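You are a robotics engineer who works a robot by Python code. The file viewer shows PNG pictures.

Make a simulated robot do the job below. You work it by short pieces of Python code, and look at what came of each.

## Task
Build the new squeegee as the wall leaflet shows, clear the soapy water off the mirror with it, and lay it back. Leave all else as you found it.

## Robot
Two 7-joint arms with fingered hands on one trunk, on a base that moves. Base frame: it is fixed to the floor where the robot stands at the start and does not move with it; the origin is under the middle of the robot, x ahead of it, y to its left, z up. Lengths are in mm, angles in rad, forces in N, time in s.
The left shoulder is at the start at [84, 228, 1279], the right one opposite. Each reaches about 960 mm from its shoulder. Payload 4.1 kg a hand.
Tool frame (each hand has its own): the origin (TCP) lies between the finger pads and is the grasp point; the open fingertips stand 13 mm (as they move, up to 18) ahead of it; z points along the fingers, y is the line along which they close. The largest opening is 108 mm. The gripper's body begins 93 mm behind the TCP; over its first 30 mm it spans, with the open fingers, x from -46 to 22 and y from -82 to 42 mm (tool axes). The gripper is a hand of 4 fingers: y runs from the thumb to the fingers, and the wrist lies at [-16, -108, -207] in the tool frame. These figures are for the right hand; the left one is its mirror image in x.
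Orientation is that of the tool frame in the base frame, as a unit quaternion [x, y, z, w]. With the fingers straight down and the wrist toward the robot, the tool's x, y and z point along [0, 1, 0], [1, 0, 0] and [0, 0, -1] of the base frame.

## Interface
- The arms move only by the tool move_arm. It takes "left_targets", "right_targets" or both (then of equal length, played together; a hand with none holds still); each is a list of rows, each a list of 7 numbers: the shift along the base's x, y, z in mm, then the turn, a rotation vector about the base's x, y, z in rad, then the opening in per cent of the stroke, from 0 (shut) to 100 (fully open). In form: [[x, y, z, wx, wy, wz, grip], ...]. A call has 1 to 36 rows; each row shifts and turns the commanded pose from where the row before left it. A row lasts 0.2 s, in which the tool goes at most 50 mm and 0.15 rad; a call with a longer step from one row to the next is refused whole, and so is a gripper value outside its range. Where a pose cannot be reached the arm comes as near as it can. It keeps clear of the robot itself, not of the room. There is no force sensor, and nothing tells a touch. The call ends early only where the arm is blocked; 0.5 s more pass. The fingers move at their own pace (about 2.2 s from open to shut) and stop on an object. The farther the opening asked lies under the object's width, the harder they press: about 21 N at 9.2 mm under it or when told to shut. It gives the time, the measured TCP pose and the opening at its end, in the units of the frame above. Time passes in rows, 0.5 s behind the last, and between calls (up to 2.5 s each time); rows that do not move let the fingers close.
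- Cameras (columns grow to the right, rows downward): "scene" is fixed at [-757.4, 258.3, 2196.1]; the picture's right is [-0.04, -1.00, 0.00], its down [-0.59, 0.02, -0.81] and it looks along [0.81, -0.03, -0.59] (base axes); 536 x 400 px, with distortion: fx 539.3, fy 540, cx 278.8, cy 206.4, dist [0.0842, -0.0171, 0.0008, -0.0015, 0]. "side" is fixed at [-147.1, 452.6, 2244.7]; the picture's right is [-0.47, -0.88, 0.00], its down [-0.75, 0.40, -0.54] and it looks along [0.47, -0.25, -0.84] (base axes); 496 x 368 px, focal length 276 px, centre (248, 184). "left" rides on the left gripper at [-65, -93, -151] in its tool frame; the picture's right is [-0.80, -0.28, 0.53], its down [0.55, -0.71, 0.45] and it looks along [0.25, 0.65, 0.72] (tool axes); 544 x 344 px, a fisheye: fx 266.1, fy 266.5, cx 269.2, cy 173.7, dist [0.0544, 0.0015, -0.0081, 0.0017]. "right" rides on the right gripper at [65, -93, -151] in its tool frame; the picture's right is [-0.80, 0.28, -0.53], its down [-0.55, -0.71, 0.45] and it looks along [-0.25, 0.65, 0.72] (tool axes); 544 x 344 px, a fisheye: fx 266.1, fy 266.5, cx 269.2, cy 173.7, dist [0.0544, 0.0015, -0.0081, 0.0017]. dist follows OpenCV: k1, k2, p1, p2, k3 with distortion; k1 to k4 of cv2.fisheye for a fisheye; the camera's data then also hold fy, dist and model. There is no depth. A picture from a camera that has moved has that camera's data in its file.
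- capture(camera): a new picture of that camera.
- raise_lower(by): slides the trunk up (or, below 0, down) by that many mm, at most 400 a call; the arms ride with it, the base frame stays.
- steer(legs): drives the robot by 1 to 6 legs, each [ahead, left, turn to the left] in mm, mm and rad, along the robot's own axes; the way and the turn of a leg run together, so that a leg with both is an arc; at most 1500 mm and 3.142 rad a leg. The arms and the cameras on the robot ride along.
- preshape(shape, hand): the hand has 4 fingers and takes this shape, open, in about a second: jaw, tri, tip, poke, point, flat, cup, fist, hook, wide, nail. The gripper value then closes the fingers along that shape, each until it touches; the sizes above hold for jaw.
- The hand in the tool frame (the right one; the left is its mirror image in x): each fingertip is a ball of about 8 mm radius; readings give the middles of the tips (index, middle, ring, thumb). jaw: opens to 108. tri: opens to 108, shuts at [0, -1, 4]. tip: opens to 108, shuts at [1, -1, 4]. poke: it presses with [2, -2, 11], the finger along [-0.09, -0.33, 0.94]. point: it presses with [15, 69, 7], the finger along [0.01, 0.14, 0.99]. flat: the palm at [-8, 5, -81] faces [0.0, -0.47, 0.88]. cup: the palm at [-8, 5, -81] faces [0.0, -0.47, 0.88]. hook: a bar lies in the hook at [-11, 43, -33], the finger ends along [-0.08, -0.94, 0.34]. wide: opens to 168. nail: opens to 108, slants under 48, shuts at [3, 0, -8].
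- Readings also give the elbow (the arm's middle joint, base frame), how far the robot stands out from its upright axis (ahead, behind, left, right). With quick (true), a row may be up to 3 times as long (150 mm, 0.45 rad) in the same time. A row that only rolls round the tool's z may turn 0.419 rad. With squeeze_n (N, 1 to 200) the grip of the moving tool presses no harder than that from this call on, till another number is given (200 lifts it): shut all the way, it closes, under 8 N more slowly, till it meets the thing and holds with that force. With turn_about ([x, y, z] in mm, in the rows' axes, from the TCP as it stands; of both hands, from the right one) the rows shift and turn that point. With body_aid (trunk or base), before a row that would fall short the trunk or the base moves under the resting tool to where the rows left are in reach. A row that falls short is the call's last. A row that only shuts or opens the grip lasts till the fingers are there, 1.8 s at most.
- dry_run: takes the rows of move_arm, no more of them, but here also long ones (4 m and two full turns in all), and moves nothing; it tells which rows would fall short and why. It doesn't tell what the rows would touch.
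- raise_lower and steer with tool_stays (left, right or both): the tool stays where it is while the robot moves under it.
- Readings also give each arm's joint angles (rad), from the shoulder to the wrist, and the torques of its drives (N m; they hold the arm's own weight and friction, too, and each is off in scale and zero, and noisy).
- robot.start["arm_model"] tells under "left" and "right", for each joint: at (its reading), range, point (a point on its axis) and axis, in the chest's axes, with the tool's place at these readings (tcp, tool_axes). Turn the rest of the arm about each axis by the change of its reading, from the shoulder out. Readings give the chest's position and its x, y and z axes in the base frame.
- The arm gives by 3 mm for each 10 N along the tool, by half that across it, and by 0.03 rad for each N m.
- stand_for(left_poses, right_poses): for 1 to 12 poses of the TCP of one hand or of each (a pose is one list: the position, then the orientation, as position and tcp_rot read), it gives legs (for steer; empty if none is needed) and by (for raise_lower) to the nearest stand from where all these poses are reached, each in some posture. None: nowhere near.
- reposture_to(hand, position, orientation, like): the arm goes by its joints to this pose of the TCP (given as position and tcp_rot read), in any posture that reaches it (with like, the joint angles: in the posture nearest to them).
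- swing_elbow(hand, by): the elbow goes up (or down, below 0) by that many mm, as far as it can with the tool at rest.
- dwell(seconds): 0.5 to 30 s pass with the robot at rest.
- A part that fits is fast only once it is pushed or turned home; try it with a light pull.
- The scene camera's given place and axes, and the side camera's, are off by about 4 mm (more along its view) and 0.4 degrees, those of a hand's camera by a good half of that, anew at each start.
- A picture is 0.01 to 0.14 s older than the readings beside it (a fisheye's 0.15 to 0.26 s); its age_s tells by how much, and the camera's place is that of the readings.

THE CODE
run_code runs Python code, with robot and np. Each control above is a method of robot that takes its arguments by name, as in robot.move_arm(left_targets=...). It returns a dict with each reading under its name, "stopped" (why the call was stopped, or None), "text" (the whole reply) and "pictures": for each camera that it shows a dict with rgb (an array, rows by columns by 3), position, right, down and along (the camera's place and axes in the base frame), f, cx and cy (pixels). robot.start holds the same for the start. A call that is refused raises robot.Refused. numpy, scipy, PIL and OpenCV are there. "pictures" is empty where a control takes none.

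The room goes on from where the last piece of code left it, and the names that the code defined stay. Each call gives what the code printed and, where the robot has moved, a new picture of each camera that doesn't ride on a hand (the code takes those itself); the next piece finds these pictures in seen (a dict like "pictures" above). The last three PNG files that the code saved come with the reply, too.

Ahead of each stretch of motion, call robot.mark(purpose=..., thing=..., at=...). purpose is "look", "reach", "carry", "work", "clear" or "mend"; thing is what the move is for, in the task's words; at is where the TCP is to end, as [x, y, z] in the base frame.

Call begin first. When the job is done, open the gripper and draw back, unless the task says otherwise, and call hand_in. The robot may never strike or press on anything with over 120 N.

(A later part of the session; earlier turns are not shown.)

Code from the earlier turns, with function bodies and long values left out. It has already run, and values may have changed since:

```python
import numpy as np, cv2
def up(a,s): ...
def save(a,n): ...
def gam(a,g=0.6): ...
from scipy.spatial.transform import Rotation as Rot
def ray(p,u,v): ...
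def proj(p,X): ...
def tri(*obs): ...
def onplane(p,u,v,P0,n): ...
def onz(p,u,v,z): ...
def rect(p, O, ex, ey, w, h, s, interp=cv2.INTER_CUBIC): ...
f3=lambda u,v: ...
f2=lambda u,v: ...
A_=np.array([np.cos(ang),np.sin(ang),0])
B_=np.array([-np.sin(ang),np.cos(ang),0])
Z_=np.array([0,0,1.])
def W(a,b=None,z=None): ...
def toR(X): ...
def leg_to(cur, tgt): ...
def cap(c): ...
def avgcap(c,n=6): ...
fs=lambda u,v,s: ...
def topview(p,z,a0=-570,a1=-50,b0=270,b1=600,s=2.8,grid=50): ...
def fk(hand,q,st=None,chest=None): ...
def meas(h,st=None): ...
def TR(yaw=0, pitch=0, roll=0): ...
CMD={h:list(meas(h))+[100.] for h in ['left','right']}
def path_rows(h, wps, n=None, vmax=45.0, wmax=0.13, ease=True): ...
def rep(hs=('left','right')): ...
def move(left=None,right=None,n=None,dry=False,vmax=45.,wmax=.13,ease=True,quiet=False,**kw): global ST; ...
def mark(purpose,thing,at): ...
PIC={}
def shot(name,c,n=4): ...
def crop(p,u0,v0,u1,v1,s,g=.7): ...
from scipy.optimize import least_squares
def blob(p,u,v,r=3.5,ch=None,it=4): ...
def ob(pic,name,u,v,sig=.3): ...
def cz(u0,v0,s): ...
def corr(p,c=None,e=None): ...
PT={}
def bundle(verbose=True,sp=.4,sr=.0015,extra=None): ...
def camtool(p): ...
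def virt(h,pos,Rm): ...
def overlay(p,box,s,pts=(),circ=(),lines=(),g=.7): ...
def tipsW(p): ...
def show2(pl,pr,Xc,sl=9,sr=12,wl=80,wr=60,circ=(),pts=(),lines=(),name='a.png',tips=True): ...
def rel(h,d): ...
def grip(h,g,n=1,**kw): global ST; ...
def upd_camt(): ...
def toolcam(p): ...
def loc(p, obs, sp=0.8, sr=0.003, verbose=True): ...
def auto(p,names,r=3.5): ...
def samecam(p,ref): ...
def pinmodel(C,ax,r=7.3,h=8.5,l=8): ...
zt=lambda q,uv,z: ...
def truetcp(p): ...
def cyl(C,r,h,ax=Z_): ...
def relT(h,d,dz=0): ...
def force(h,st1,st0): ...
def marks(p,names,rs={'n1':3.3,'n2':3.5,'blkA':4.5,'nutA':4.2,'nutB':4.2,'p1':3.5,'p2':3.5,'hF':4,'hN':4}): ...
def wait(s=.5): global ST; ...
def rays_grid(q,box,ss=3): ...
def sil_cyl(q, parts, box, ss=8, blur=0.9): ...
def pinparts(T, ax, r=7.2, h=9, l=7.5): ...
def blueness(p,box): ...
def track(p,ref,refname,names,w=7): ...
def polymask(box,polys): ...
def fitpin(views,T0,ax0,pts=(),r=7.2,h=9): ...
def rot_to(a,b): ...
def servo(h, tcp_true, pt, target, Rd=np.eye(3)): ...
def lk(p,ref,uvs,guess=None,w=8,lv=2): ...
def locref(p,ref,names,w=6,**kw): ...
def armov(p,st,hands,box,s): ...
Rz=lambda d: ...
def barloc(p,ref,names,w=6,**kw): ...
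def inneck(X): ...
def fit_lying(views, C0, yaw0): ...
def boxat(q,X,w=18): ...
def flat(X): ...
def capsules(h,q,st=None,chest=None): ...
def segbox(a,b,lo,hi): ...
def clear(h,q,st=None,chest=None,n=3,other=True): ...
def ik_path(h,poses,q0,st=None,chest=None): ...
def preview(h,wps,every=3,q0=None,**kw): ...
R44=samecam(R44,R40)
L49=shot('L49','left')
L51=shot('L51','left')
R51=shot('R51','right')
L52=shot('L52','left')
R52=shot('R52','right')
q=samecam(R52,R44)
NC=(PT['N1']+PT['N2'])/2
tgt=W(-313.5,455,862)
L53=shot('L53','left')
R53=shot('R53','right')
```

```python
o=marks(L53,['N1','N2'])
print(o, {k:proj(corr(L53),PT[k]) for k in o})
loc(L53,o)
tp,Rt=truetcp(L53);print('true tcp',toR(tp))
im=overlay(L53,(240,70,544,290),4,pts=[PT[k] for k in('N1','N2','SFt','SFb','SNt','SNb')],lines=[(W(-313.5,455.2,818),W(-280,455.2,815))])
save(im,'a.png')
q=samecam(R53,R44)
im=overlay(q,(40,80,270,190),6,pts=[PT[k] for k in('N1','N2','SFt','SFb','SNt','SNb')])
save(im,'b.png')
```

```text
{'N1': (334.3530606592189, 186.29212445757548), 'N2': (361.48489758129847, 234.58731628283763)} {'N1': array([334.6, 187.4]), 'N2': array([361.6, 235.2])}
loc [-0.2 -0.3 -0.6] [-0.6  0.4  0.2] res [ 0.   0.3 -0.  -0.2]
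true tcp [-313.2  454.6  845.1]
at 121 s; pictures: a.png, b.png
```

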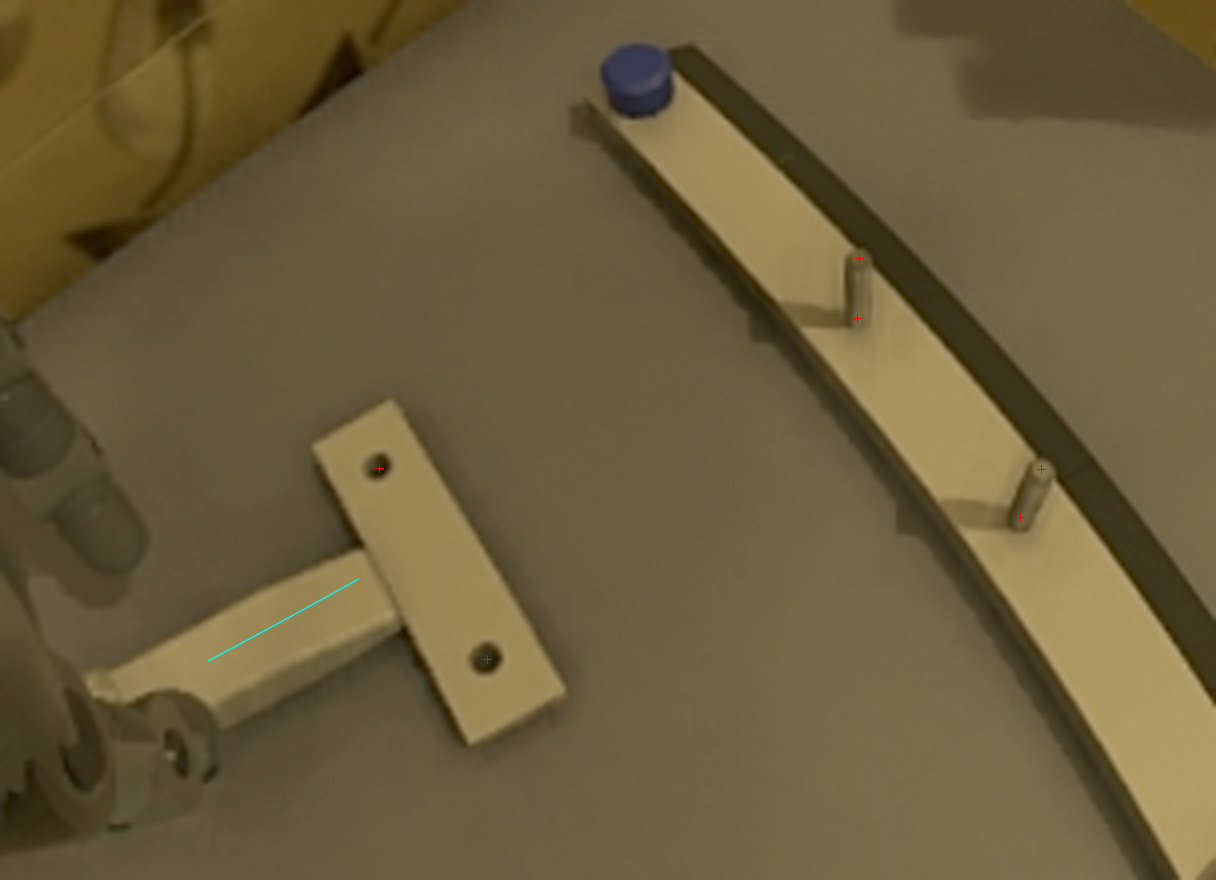

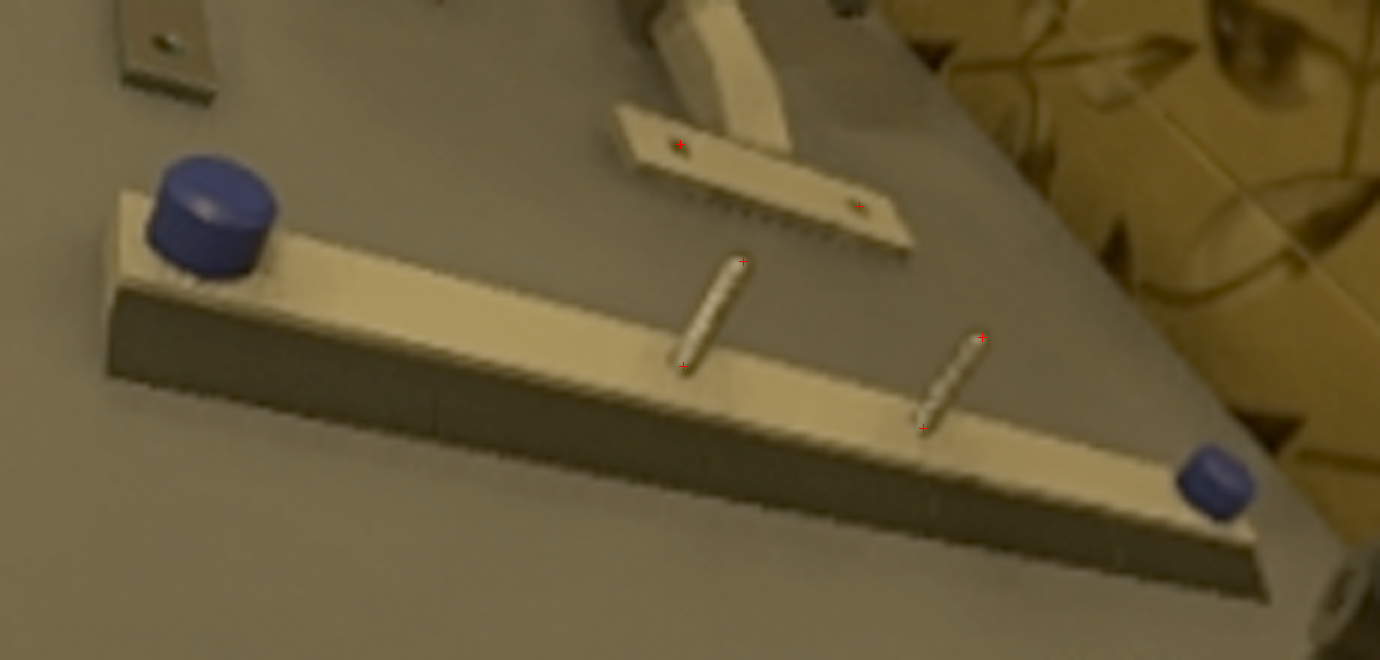

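```python
move(left=[(rel('left',[0,1.5,-29]),None,26)],vmax=12)
grip('left',0,squeeze_n=14)
wait(.6)
L54=shot('L54','left');R54=shot('R54','right')
o=marks(L54,['N1','N2'])
print(o, {k:proj(corr(L54),PT[k]) for k in o})
save(np.hstack([crop(L54,220,130,420,300,4),crop(R54,110,40,230,142,6)[:680].repeat(1,0)[:612].tolist() and np.pad(crop(R54,110,40,230,142,6),((0,68),(0,0),(0,0)))]),'a.png')
```

```text
rows 3 clock 122.4
left pos [-313.1  455.8  815.5] err [ 0.4 -0.7 -0.5] rot err mrad [-2.  -0.4  0.5] gap 26.2 elbow [-643.9  286.2 1149. ] q [1.215, 0.55, -1.766, 1.831, 0.443, -1.243, 1.925]
   tips [[0.0, 23.1, 5.3], [9.6, -3.8, -50.8], [27.1, -7.9, -58.9], [0.6, -22.8, 2.7]] tq [20.89, 4.86, 8.52, 1.48, -1.25, -0.07, 0.09]
left pos [-313.4  455.7  815.6] err [ 0.1 -0.8 -0.4] rot err mrad [0.  0.  0.5] gap 13.8 elbow [-638.8  287.1 1151.3] q [1.215, 0.552, -1.766, 1.833, 0.443, -1.243, 1.925]
   tips [[-1.2, 11.8, 4.4], [8.9, -3.4, -55.9], [27.0, -6.6, -66.1], [0.3, -16.3, 2.7]] tq [21.54, 4.45, 8.63, 1.51, -1.23, -0.15, 0.08]
{'N1': (321.66882770870336, 170.82761989342805), 'N2': (351.72844466767117, 224.5561694290976)} {'N1': array([321.7, 172.5]), 'N2': array([351.1, 224.9])}
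at 124 s; pictures: scene, side, a.png
```

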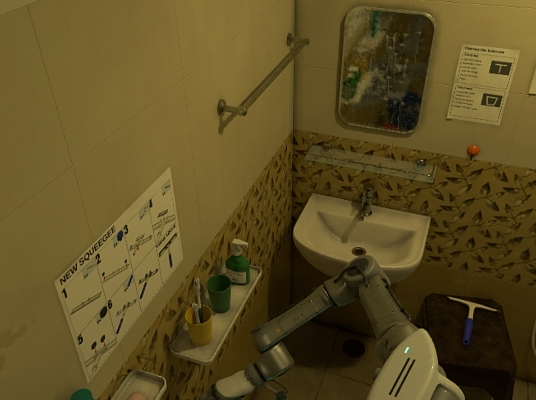

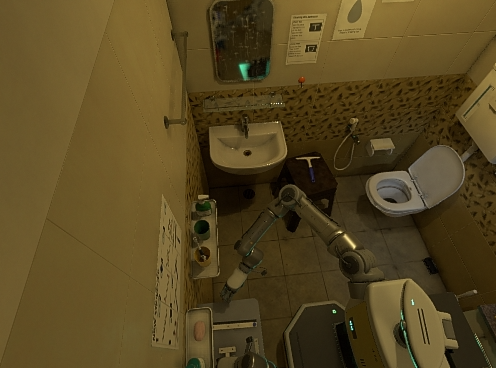

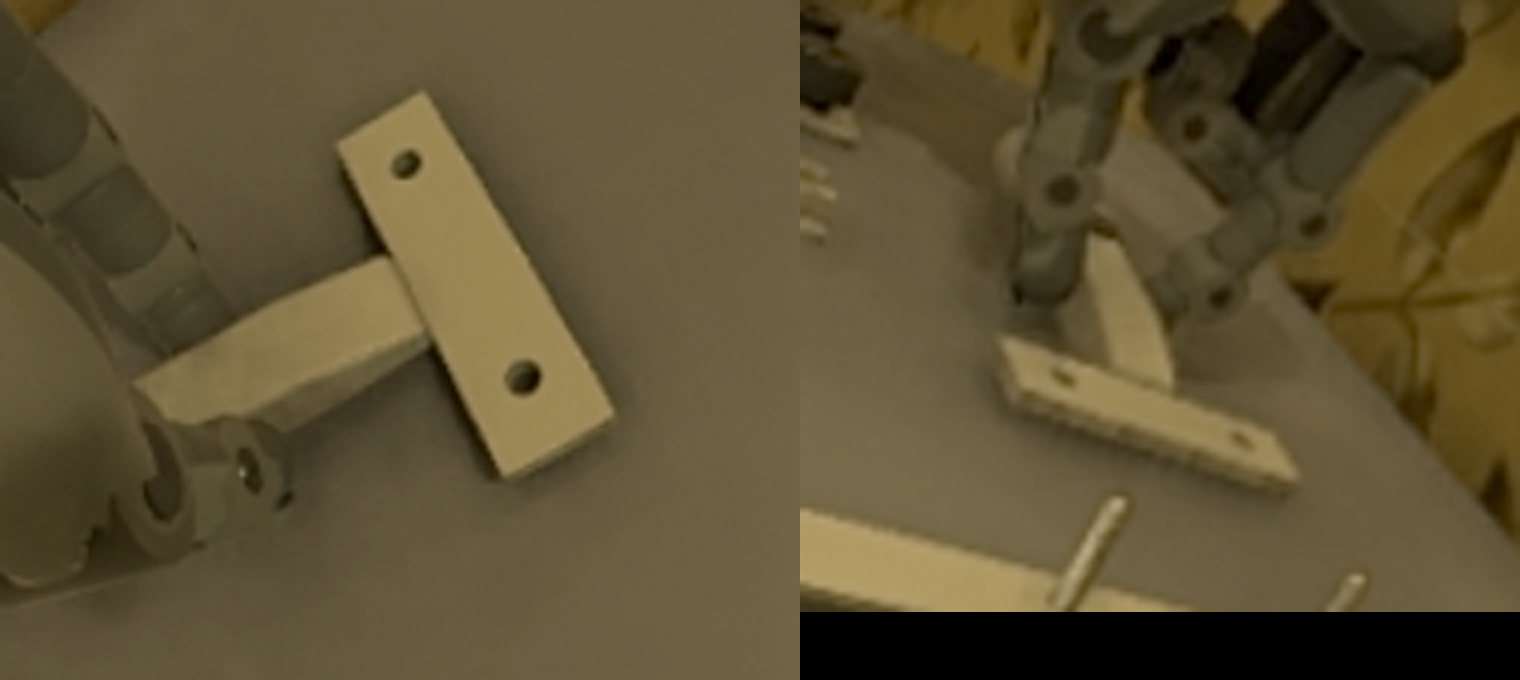

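```python
loc(L54,o)
tp,Rt=truetcp(L54);print(toR(tp))
SC=(PT['SFt']+PT['SNt'])/2
Rd=Rz(-2.3)@Rot.from_rotvec(B_*np.radians(-4)).as_matrix()
p,Rn=servo('left',tp,NC,SC+[0,0,6+7],Rd)
print(toR(p))
mark('carry','neck onto the studs of the bar',p-[0,0,27])
move(left=[(rel('left',[0,0,14]),),(rel('left',[25,-9,34]),),(p,Rn)],vmax=20)
wait(.6)
L55=shot('L55','left');R55=shot('R55','right')
save(np.hstack([crop(L55,280,140,420,290,5),crop(R55,130,80,230,180,7.5)]),'a.png')
```

```text
loc [-0.5  0.2 -1.1] [-1.   0.5  0. ] res [ 0.2  0.8 -0.2 -0.3]
[-313.4  455.7  815.8]
[-220.5  425.2  848. ]
rows 8 clock 126.4
left pos [-220.6  424.5  849.2] err [-0.1 -0.7  1.2] rot err mrad [1.8 6.6 1.4] gap 13.7 elbow [-584.4  302.1 1148.2] q [1.264, 0.407, -1.703, 1.855, 0.492, -1.337, 1.969]
   tips [[-1.2, 11.8, 4.4], [8.9, -2.3, -63.4], [28.0, -4.7, -71.2], [0.3, -16.3, 2.7]] tq [21.06, 4.19, 8.87, 1.8, -1.37, -0.02, 0.09]
at 127 s; pictures: scene, side, a.png
```

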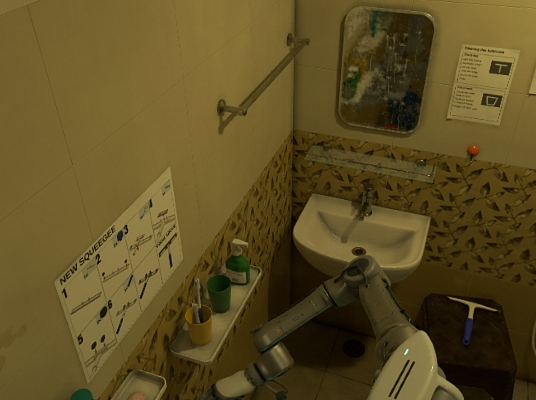

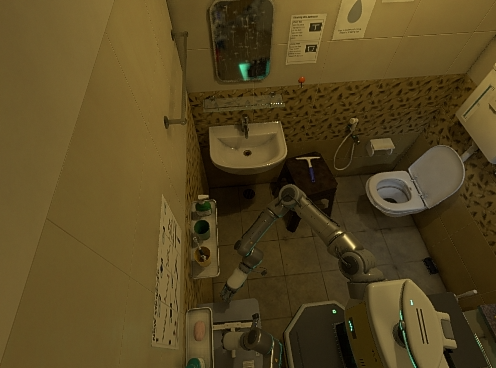

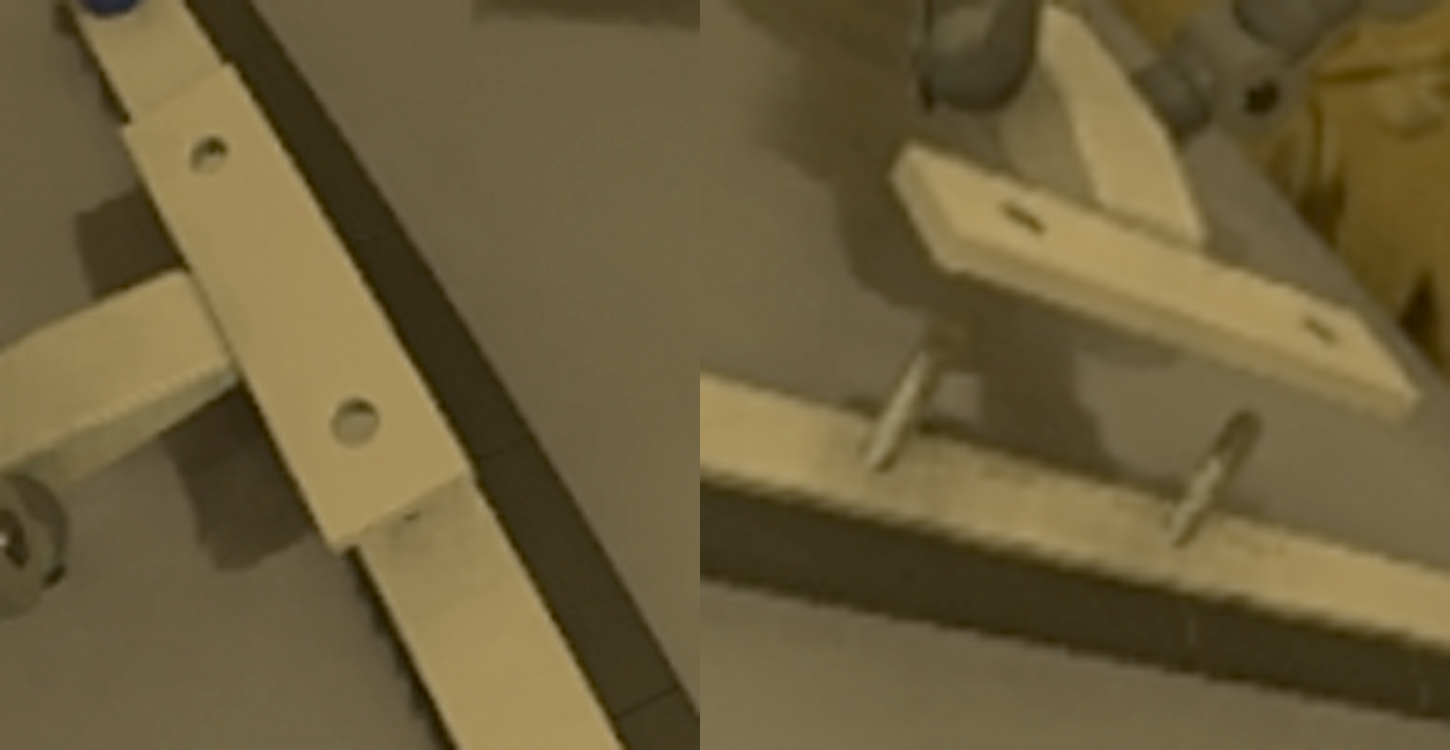

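```python
save(crop(L55,230,60,544,344,4),'a.png')
save(np.hstack([crop(L53,440,120,520,215,8),np.pad(crop(R53,145,115,215,160,12),((0,220),(0,0),(0,0)))]),'b.png')
```

```text
at 127 s; pictures: a.png, b.png
```

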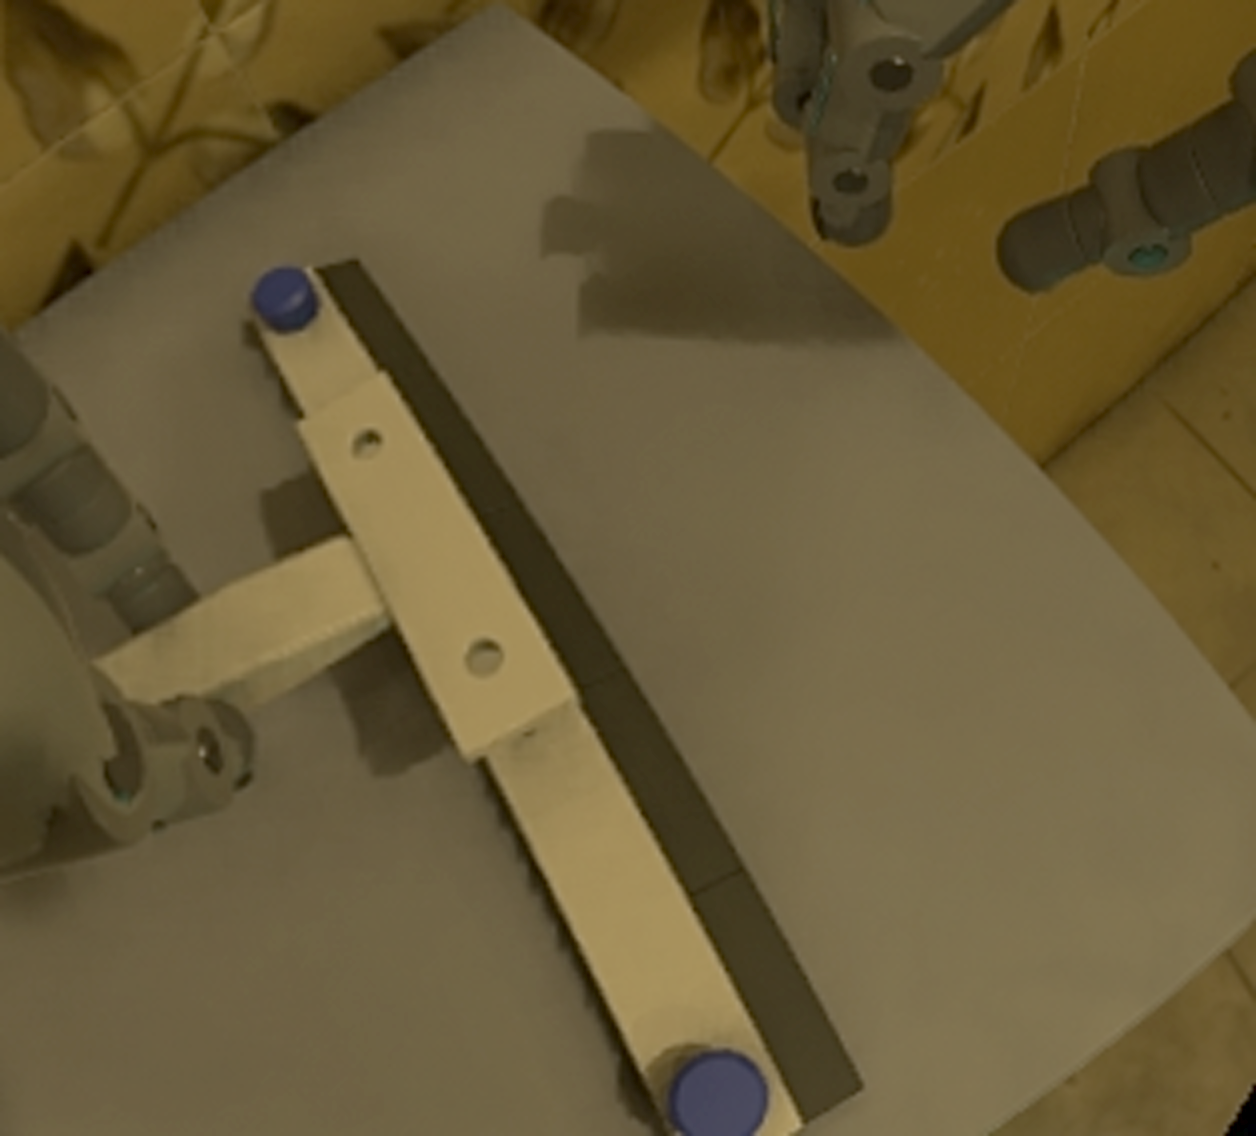

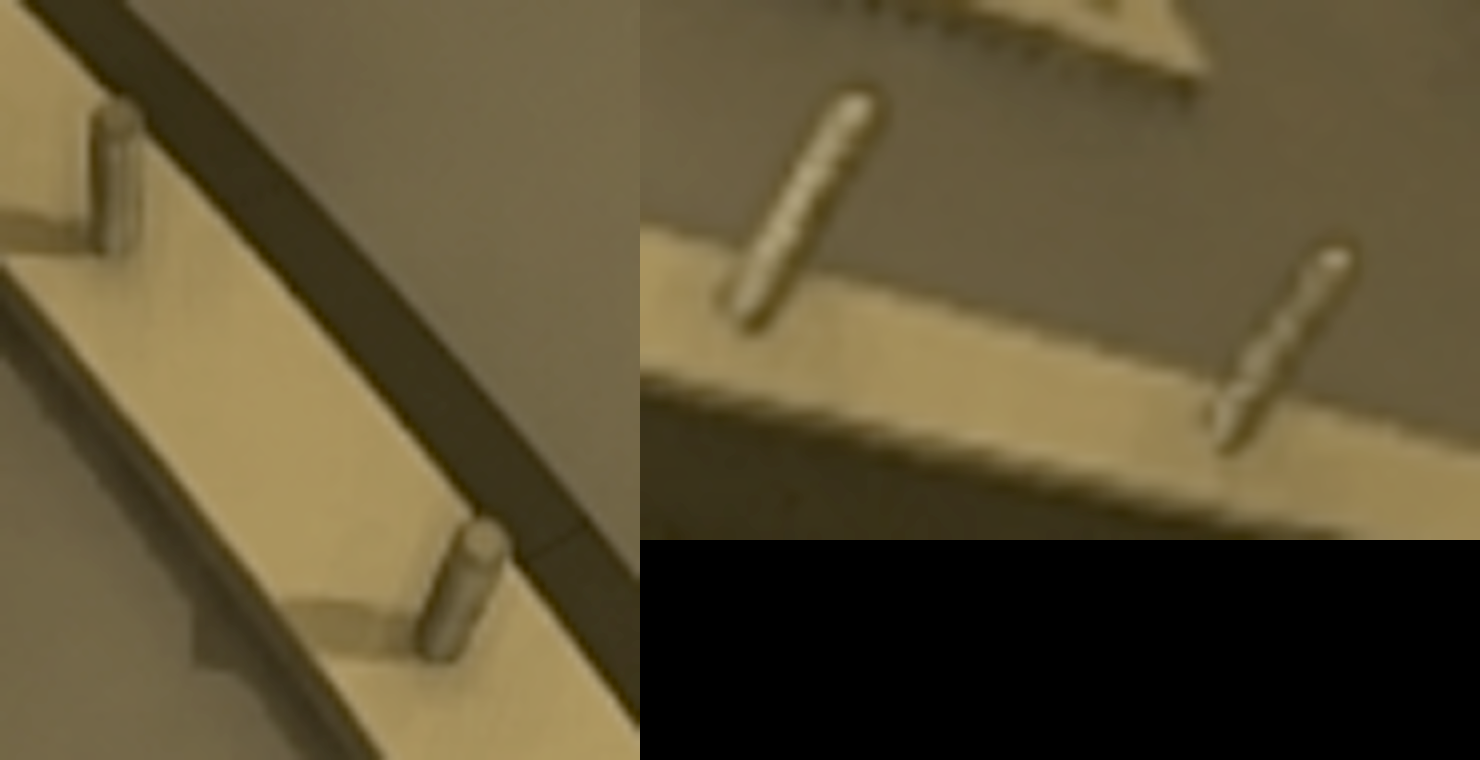

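```python
from scipy.ndimage import map_coordinates, gaussian_filter1d
MR=np.stack([A_,B_,Z_],1)   # room->base
def pose6(x):  # room-frame pos (mm) and rotvec (rad)
    return W(*x[:3]), MR@Rot.from_rotvec(x[3:6]).as_matrix()
def seg(P0,P1,n):
    P0=np.array(P0,float);P1=np.array(P1,float);t=np.linspace(0,1,n)[:,None]
    return P0+t*(P1-P0),np.tile((P1-P0)/np.linalg.norm(P1-P0),(n,1))
def arc(C,r,n,t0=0,t1=360,e1=(1,0,0),e2=(0,1,0)):
    t=np.radians(np.linspace(t0,t1,n,endpoint=(t1-t0)<360))[:,None];e1=np.array(e1,float);e2=np.array(e2,float)
    return np.array(C,float)+r*(np.cos(t)*e1+np.sin(t)*e2),-np.sin(t)*e1+np.cos(t)*e2
def cat(*s): return np.vstack([a for a,b in s]),np.vstack([b for a,b in s])
def place(x,s):
    p,R=pose6(x);return p+s[0]@R.T,s[1]@R.T
def findedge(img,uv,nr,rng=2.,minG=2.5):
    t=np.arange(-rng-1.5,rng+1.51,.125);tg=np.stack([-nr[:,1],nr[:,0]],1)
    prof=0
    for k in(-.6,0,.6):
        P_=uv[:,None,:]+t[None,:,None]*nr[:,None,:]+k*tg[:,None,:]
        prof=prof+np.stack([map_coordinates(img[...,c],[P_[...,1],P_[...,0]],order=3,prefilter=False,mode='nearest') for c in range(3)],-1)/3
    g=np.linalg.norm(gaussian_filter1d(prof,3,axis=1,order=1)*8,axis=-1)
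    g=g*np.exp(-.5*(t/(2.*rng))**2);g[:,np.abs(t)>rng]=0
    i=g.argmax(1);gm=g.max(1);ok=(gm>minG)&(np.abs(t[i])<rng-.1)&(uv[:,0]>3)&(uv[:,0]<540)&(uv[:,1]>3)&(uv[:,1]<340)
    return uv+t[i][:,None]*nr,ok,gm
from scipy.ndimage import spline_filter
def spl(p):
    if 'spl' not in p: p['spl']=np.stack([spline_filter(p['rgb'][...,c].astype(float),3) for c in range(3)],-1)
    return p['spl']
def efit(par,views,ptobs=None,rngs=(3,2,1.5,1.2),verbose=True):
    # par: {name:(value array, sigma array)}; views: list of (pic, ename or None, model(v)->(X,T)); ptobs: list of (pic,ename,fX(v),uv,sig)
    ks=list(par);x0=np.concatenate([np.atleast_1d(par[k][0]).astype(float) for k in ks]);sg=np.concatenate([np.broadcast_to(par[k][1],np.atleast_1d(par[k][0]).shape).astype(float) for k in ks])
    def un(x):
        v={};i=0
        for k in ks:
            n=np.atleast_1d(par[k][0]).size;v[k]=x[i:i+n] if np.ndim(par[k][0]) else x[i];i+=n
        return v
    cam=lambda p,en,v:corr(p,None,v[en] if en else None) if 'hand' in p else p
    x=x0.copy()
    for rng in rngs:
        v=un(x);E=[]
        for p,en,m in views:
            q=cam(p,en,v);X,T=m(v);uv=proj(q,X);tg=proj(q,X+.2*T)-uv;tg/=np.linalg.norm(tg,axis=1)[:,None]+1e-12;nr=np.stack([tg[:,1],-tg[:,0]],1)
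            e,ok,gm=findedge(spl(p),uv,nr,rng);E.append((e,nr,ok))
        def f(z):
            v=un(x0+z*sg);r=[z]
            for (p,en,m),(e,nr,ok) in zip(views,E):
                r.append((((proj(cam(p,en,v),m(v)[0])-e)*nr).sum(1)/.4)[ok])
            for p,en,fX,uv,s_ in (ptobs or []): r.append((proj(cam(p,en,v),fX(v))-uv)/s_)
            return np.concatenate(r)
        s=least_squares(f,(x-x0)/sg,loss='soft_l1');x=x0+s.x*sg
    v=un(x);C=np.linalg.inv(s.jac.T@s.jac);sd=un(np.sqrt(np.diag(C))*sg)
    if verbose:
        print('rms px',(.4*np.sqrt(np.mean(s.fun[len(x):]**2))).round(2),'n',[(int(o.sum()),len(o)) for _,_,o in E])
        for k in ks:
            a=np.atleast_1d(v[k]).copy();b=np.atleast_1d(sd[k]).copy()
            if a.size==6:
                if k.startswith('e'): a=np.r_[toR(a[:3]),toR(a[3:])]
                a[3:]=np.degrees(a[3:]);b[3:]=np.degrees(b[3:])
            print(' ',k,np.array2string(a,precision=2,suppress_small=True),'+-',np.array2string(b,precision=2,suppress_small=True))
    return v
def drawfit(p,e,models,box,s,g=.7,pts=()):
    u0,v0,u1,v1=box;im=crop(p,u0,v0,u1,v1,s,g).copy();q=corr(p,None,e) if 'hand' in p else p
    for X in models:
        for x,y in (proj(q,X)-[u0,v0]+.5)*s-.5: cv2.circle(im,(int(round(x)),int(round(y))),1,(0,255,0),-1)
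    for X in pts:
        x,y=(proj(q,X)-[u0,v0]+.5)*s-.5;cv2.drawMarker(im,(int(round(x)),int(round(y))),(255,0,0),cv2.MARKER_CROSS,9,1)
    return im
def hst(*ims):
    H=max(i.shape[0] for i in ims);return np.hstack([np.pad(i,((0,H-i.shape[0]),(0,0),(0,0))) for i in ims])
SE=np.r_[[.8]*3,[.003]*3]
c=cz(440,120,8);c2=cz(145,115,12)
stud_obs=[(L53,'e53',lambda v:place(v['bar'],(np.array([[0,v['ys'],v['hs']]]),np.zeros((1,3))))[0][0],c(120,117),.3),
 (L53,'e53',lambda v:place(v['bar'],(np.array([[0,-v['ys'],v['hs']]]),np.zeros((1,3))))[0][0],c(485,541),.3),
 (R53,'eR',lambda v:place(v['bar'],(np.array([[0,-v['ys'],v['hs']]]),np.zeros((1,3))))[0][0],c2(858-640,98),.3),
 (R53,'eR',lambda v:place(v['bar'],(np.array([[0,v['ys'],v['hs']]]),np.zeros((1,3))))[0][0],c2(1336-640,255),.3),
 (R53,'eR',lambda v:place(v['bar'],(np.array([[0,-v['ys'],0]]),np.zeros((1,3))))[0][0],c2(745-640,318),.5),
 (R53,'eR',lambda v:place(v['bar'],(np.array([[0,v['ys'],0]]),np.zeros((1,3))))[0][0],c2(1226-640,440),.5)]
R53=PIC['R53']=samecam(R53,R44);R55=PIC['R55']=samecam(R55,R44);R54=PIC['R54']=samecam(R54,R44)
def barm(v,yr=((-88,88),),ends=(1,-1),pins=(1,-1),back=True):
    w=v['wb']/2;L=v['Lb']/2;S=[]
    for y0,y1 in yr:
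        n=int((y1-y0)/5)+2
        S+=[seg((w,y0,0),(w,y1,0),n),seg((v['xl'],y0,-v['zl']),(v['xl'],y1,-v['zl']),n)]
        if back: S+=[seg((-w,y0,0),(-w,y1,0),n)]
    for e in ends: S+=[seg((w+2,e*L,-v['zl']*2/(v['xl']-w)),(v['xl']-2,e*L,-v['zl']*(1-2/(v['xl']-w))),6)]
    return place(v['bar'],cat(*S))
def pinsil(v,q,sgn,n=24):
    p,R=pose6(v['bar']);C=p+R@[0,sgn*v['yp'],0];d=R.T@(q['position']-C);th=np.degrees(np.arctan2(d[1],d[0]))
    return place(v['bar'],cat(arc((0,sgn*v['yp'],v['hp']),v['rp']-.4,n//2,th+105,th+255),arc((0,sgn*v['yp'],.2),v['rp'],n//2,th-75,th+75)))
def neckm(v,k,edges=(0,1,2,3),holes=True):
    w=v['wn']/2;L=v['Ln']/2;E=[seg((w,-L+3,0),(w,L-3,0),16),cat(seg((-w,-L+3,0),(-w,-12,0),6),seg((-w,12,0),(-w,L-3,0),6)),seg((-w+2,L,0),(w-2,L,0),6),seg((-w+2,-L,0),(w-2,-L,0),6)]
    S=[E[i] for i in edges]
    if holes: S+=[arc((0,s*v['ys'],0),v['rh'],14) for s in(1,-1)]
    return place(v[k],cat(*S))
par=dict(bar=(np.r_[-173.2,421.5,808.3,0,0,np.radians(-1.9)],np.r_[3,3,.3,.003,.01,.02]),wb=(20.,.5),Lb=(220.,1),xl=(22.,2),zl=(7.,2),ys=(24.,.15),hs=(20.,.5),yp=(99.5,1),hp=(8.5,.7),rp=(8.,.5),
 neck=(np.r_[-173.4,421.3,842.3,0,0,np.radians(-1.9)],np.r_[3,3,3,.05,.05,.03]),wn=(20.,.7),Ln=(76.,1),rh=(2.75,.3),
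 neck0=(np.r_[toR(NC),0,.07,0],np.r_[2,2,.3,.01,.04,.03]),
 e53=(np.zeros(6),SE),e55=(np.zeros(6),SE),eR=(R44['e'],SE))
views=[(L53,'e53',lambda v:cat(barm(v,((-88,-35),(35,88)),ends=(1,)),pinsil(v,corr(L53),1),neckm(v,'neck0'))),
 (L55,'e55',lambda v:cat(barm(v,((-88,-45),(72,88))),pinsil(v,corr(L55),1),pinsil(v,corr(L55),-1),neckm(v,'neck',(1,2,3)),place(v['neck'],seg((v['wn']/2,-35,0),(v['wn']/2,35,0),16)))),
 (R53,'eR',lambda v:cat(barm(v,((-80,-40),(40,85)),ends=(-1,)),pinsil(v,corr(R53),1),pinsil(v,corr(R53),-1),neckm(v,'neck0',(1,2),False))),
 (R55,'eR',lambda v:neckm(v,'neck',(1,2),False))]
c3=cz(130,80,7.5)
hobs=[(R55,'eR',lambda v:place(v['neck'],(np.array([[0,-v['ys'],0]]),np.zeros((1,3))))[0][0],blob(R55,*c3(1025-700,216),r=3),.3),(R55,'eR',lambda v:place(v['neck'],(np.array([[0,v['ys'],0]]),np.zeros((1,3))))[0][0],blob(R55,*c3(1319-700,329),r=3),.3)]
V=efit(par,views,stud_obs+hobs)
save(hst(drawfit(L55,V['e55'],[views[1][2](V)[0]],(280,115,460,344),4),drawfit(R55,V['eR'],[views[2][2](V)[0],views[3][2](V)[0]],(130,80,260,185),6,pts=[o[2](V) for o in stud_obs+hobs])),'a.png')
```

```text
rms px 0.21 n [(157, 170), (164, 173), (135, 135), (18, 18)]
  bar [-173.28  421.91  808.28    0.      0.81   -1.85] +- [0.48 0.56 0.24 0.11 0.3  0.12]
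  wb [20.05] +- [0.09]
  Lb [220.86] +- [0.58]
  xl [22.06] +- [0.1]
  zl [6.78] +- [0.15]
  ys [24.12] +- [0.09]
  hs [20.1] +- [0.22]
  yp [99.43] +- [0.26]
  hp [9.55] +- [0.14]
  rp [7.59] +- [0.07]
  neck [-173.12  422.69  844.6    -0.13    0.23   -2.33] +- [0.48 0.57 0.28 0.23 0.89 0.16]
  wn [20.] +- [0.1]
  Ln [74.22] +- [0.27]
  rh [3.07] +- [0.05]
  neck0 [-266.68  455.68  805.92   -0.05    5.56    0.32] +- [0.55 0.61 0.26 0.28 1.41 0.19]
  e53 [ 0.19 -0.47 -0.73  0.02 -0.04  0.12] +- [0.53 0.58 0.63 0.14 0.15 0.13]
  e55 [ 0.01  0.16  0.2   0.02 -0.1  -0.02] +- [0.48 0.51 0.49 0.14 0.18 0.12]
  eR [0.77 0.5  0.04 0.02 0.06 0.01] +- [0.59 0.61 0.46 0.11 0.14 0.17]
at 127 s; pictures: a.png
```

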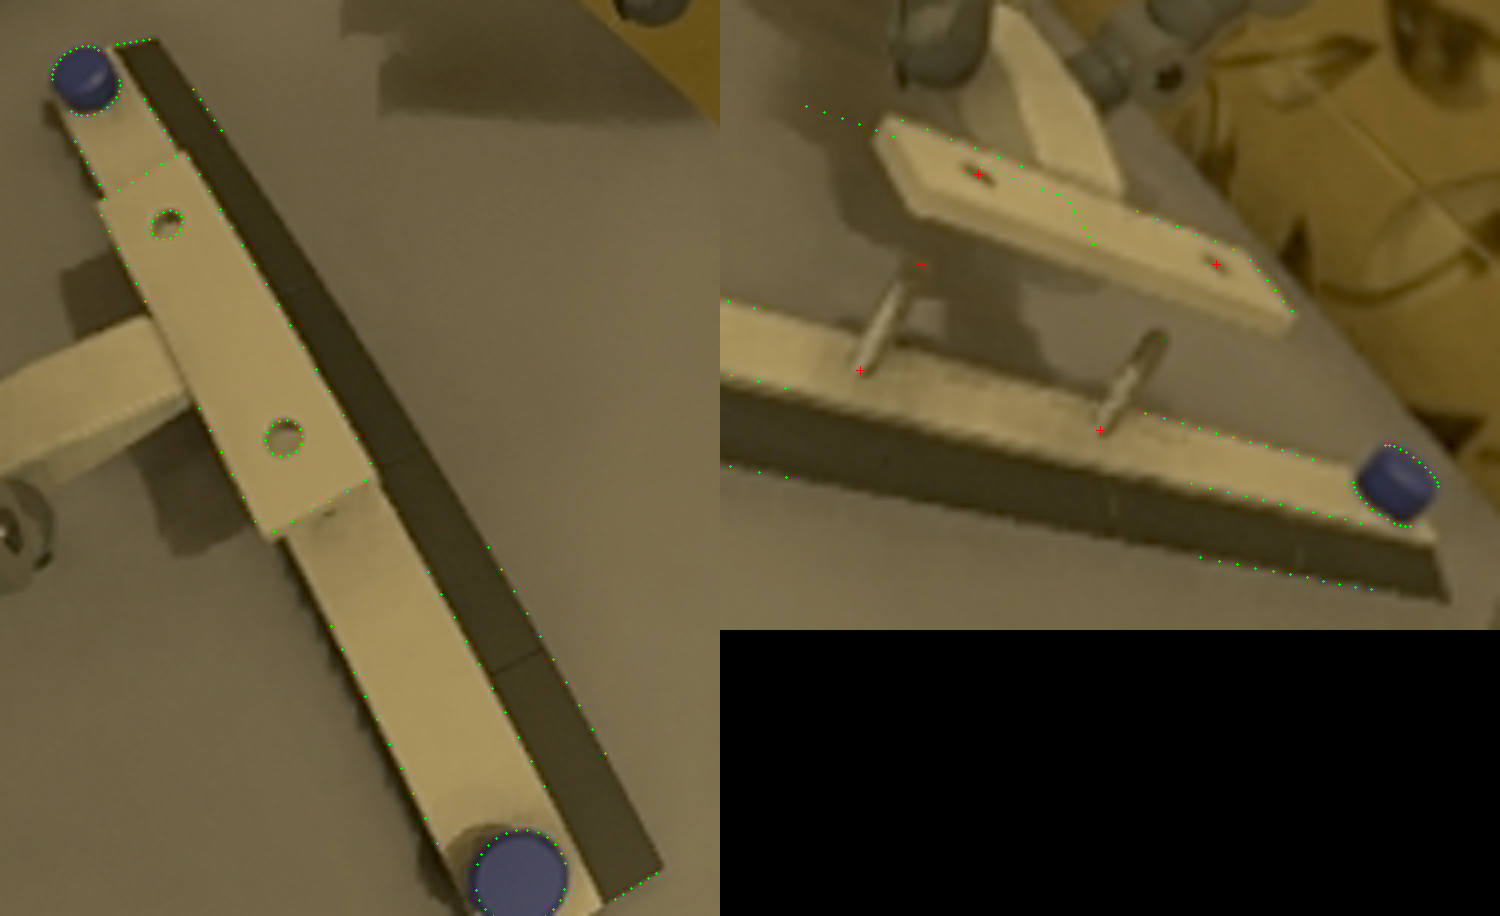

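```python
L55['e']=V['e55'];tp,Rt=truetcp(L55)
nk,_=pose6(V['neck']);bp,bR=pose6(V['bar']);st=bp+bR@[0,0,20.1]
p,Rn=servo('left',tp,nk,st+[0,0,6+2.0],Rz(.48))
print(toR(p-CMD['left'][0]))
move(left=[(p,Rn)],n=3)
wait(.6)
L56=shot('L56','left');R56=PIC['R56']=samecam(shot('R56','right'),R44)
def pt(k,xyz): return lambda v:place(v[k],(np.array([xyz(v) if callable(xyz) else xyz],float),np.zeros((1,3))))[0][0]
def fixed(V,ks): return {k:(V[k],1e-4) for k in ks}
DIM=['wb','Lb','xl','zl','ys','hs','yp','hp','rp','wn','Ln','rh']
def fitneck(L,R,V,guess,holes=True):
    par=fixed(V,DIM);par.update(bar=(V['bar'],np.r_[2,2,.1,.001,.003,.02]),neck=(guess,np.r_[3,3,3,.05,.05,.03]),eL=(np.zeros(6),SE),eR=(V['eR'],SE*.05))
    views=[(L,'eL',lambda v:cat(barm(v,((-88,-45),(68,88))),pinsil(v,corr(L),1),pinsil(v,corr(L),-1),neckm(v,'neck',(1,2,3),holes),place(v['neck'],seg((v['wn']/2,-35,0),(v['wn']/2,35,0),16)))),
     (R,'eR',lambda v:cat(barm(v,((-80,-45),(45,85)),ends=(-1,)),pinsil(v,corr(R),1),pinsil(v,corr(R),-1),neckm(v,'neck',(1,2),False)))]
    hobs=[]
    if holes:
        for s in(1,-1):
            f=pt('neck',(0,s*V['ys'],0));hobs.append((R,'eR',f,blob(R,*proj(corr(R,None,V['eR']),f({'neck':guess})),r=3),.3))
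    v=efit(par,views,hobs,verbose=False)
    for k in('bar','neck'): print(k,v[k][:3].round(2),np.degrees(v[k][3:]).round(2))
    save(hst(drawfit(L,v['eL'],[views[0][2](v)[0]],(280,115,460,344),4),drawfit(R,v['eR'],[views[1][2](v)[0]],(130,80,260,185),6,pts=[o[2](v) for o in hobs])),'a.png')
    L['e']=v['eL'];return v
g=V['neck'].copy();g[:3]=toR(st)+[0,0,8];g[5]=V['bar'][5]
V2=fitneck(L56,R56,V,g)
```

```text
[ 0.1 -1.2 -8.2]
rows 3 clock 128.1
left pos [-220.  424.  840.] err [ 0.5 -0.   0.2] rot err mrad [ 5.2 -2.9  1.4] gap 13.7 elbow [-584.2  297.4 1139.3] q [1.244, 0.4, -1.709, 1.843, 0.471, -1.333, 1.979]
   tips [[-1.2, 11.8, 4.4], [8.9, -2.3, -63.4], [28.0, -4.7, -71.2], [0.3, -16.3, 2.7]] tq [20.73, 3.31, 8.87, 1.59, -1.33, -0.2, 0.1]
bar [-173.3  421.9  808.3] [ 0.   0.8 -1.9]
neck [-172.7  421.2  836.1] [-0.1 -0.3 -1.8]
at 129 s; pictures: scene, side, a.png
```

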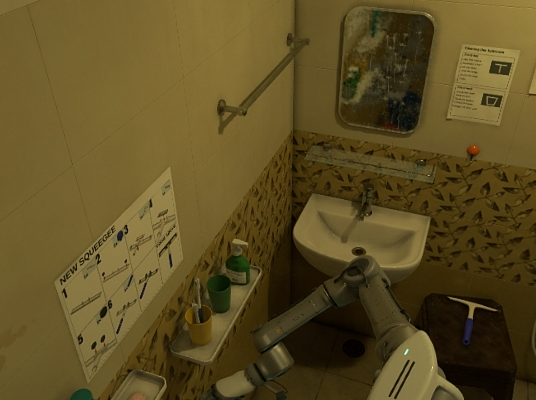

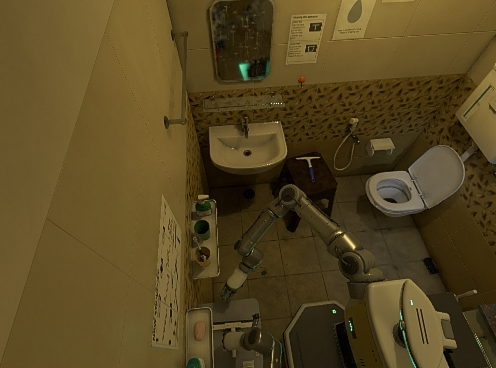

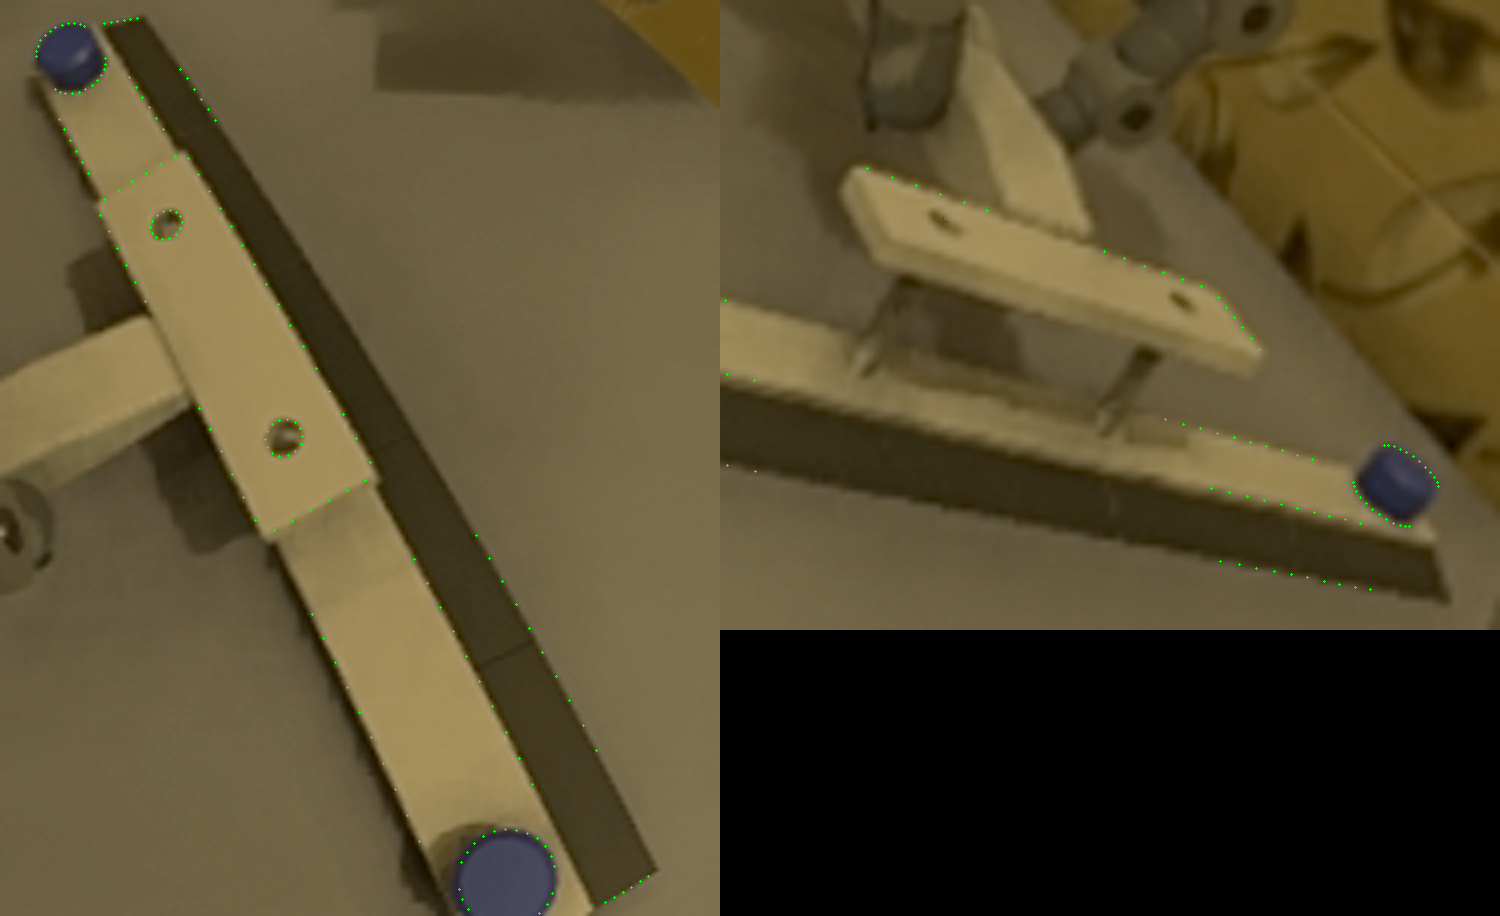

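```python
move(left=[(rel('left',[-.3,.6,-1.5]),),(rel('left',[-.3,.6,-11]),)],vmax=3.5)
wait(.5)
L57=shot('L57','left');R57=PIC['R57']=samecam(shot('R57','right'),R44)
g=V2['neck'].copy();g[:3]+=[-.3,.6,-11]
V3=fitneck(L57,R57,V,g,holes=False)
print(force('left',L57['st'],L56['st']))
```

```text
rows 5 clock 130.3
left pos [-221.7  422.8  828.7] err [-0.9 -1.8 -0.1] rot err mrad [ 5.2 -2.9  1.4] gap 13.7 elbow [-582.5  299.4 1132. ] q [1.236, 0.393, -1.73, 1.819, 0.456, -1.311, 1.991]
   tips [[-1.2, 11.8, 4.4], [8.9, -2.3, -63.4], [28.0, -4.7, -71.2], [0.3, -16.3, 2.7]] tq [20.72, 3.67, 8.86, 1.83, -1.32, -0.19, 0.1]
bar [-173.2  422.   808.3] [ 0.   0.9 -1.9]
neck [-173.5  422.1  824.2] [-0.3 -0.3 -2. ]
[-0.2  0.1  0.2]
at 131 s; pictures: scene, side, a.png
```

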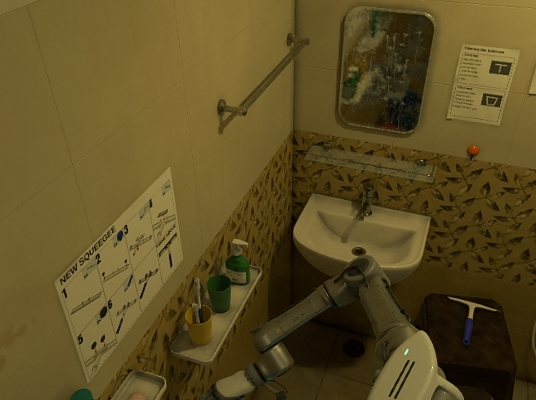

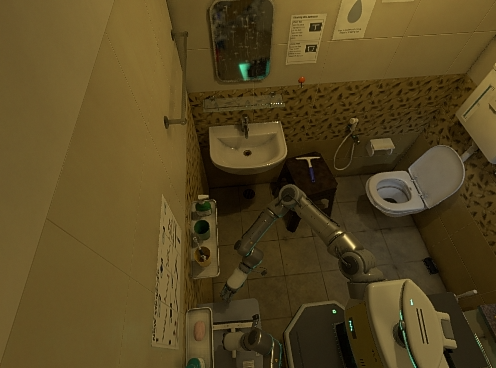

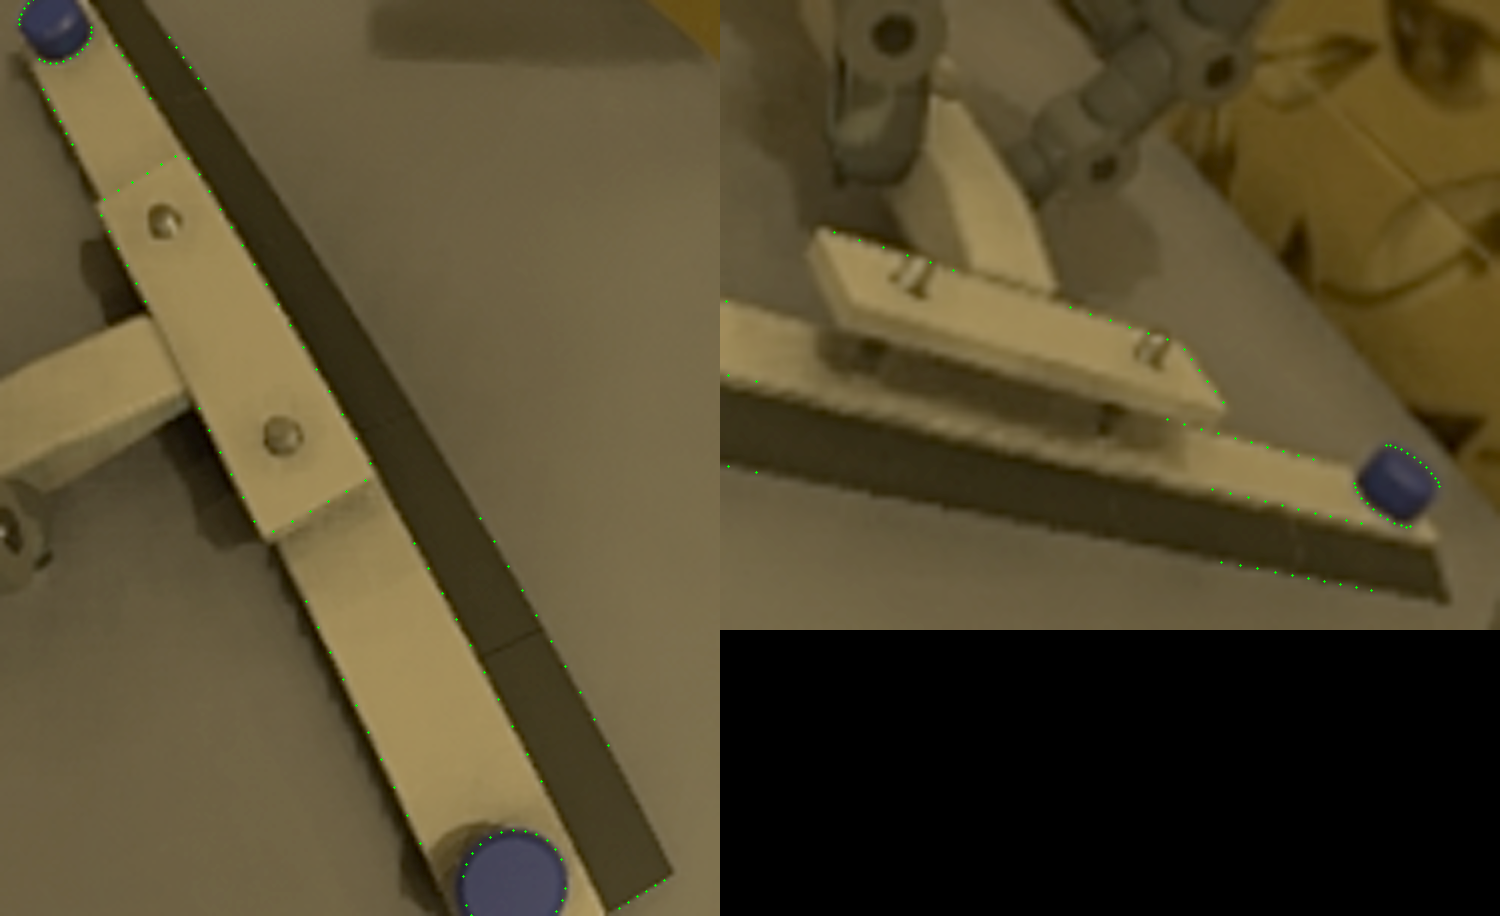

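```python
move(left=[(rel('left',[0,0,-10.6]),)],vmax=4.5)
wait(.5)
L58=shot('L58','left');R58=PIC['R58']=samecam(shot('R58','right'),R44)
g=V3['neck'].copy();g[:3]+=[0,0,-10]
V4=fitneck(L58,R58,V,g,holes=False)
print(force('left',L58['st'],L57['st']))
```

```text
rows 3 clock 131.9
left pos [-221.2  425.1  817.7] err [-0.4  0.5 -0.5] rot err mrad [ 3.2 -3.2  1.3] gap 13.7 elbow [-579.5  296.2 1127.3] q [1.22, 0.384, -1.737, 1.796, 0.44, -1.299, 1.99]
   tips [[-1.2, 11.8, 4.4], [8.9, -2.3, -63.4], [28.0, -4.7, -71.2], [0.3, -16.3, 2.7]] tq [20.84, 3.03, 8.72, 1.96, -1.29, -0.11, 0.07]
bar [-173.4  422.   808.3] [ 0.   0.9 -1.8]
neck [-173.6  422.6  813.3] [ 0.1  3.3 -1.9]
[ 0.1  0.3 -0.3]
at 132 s; pictures: scene, side, a.png
```

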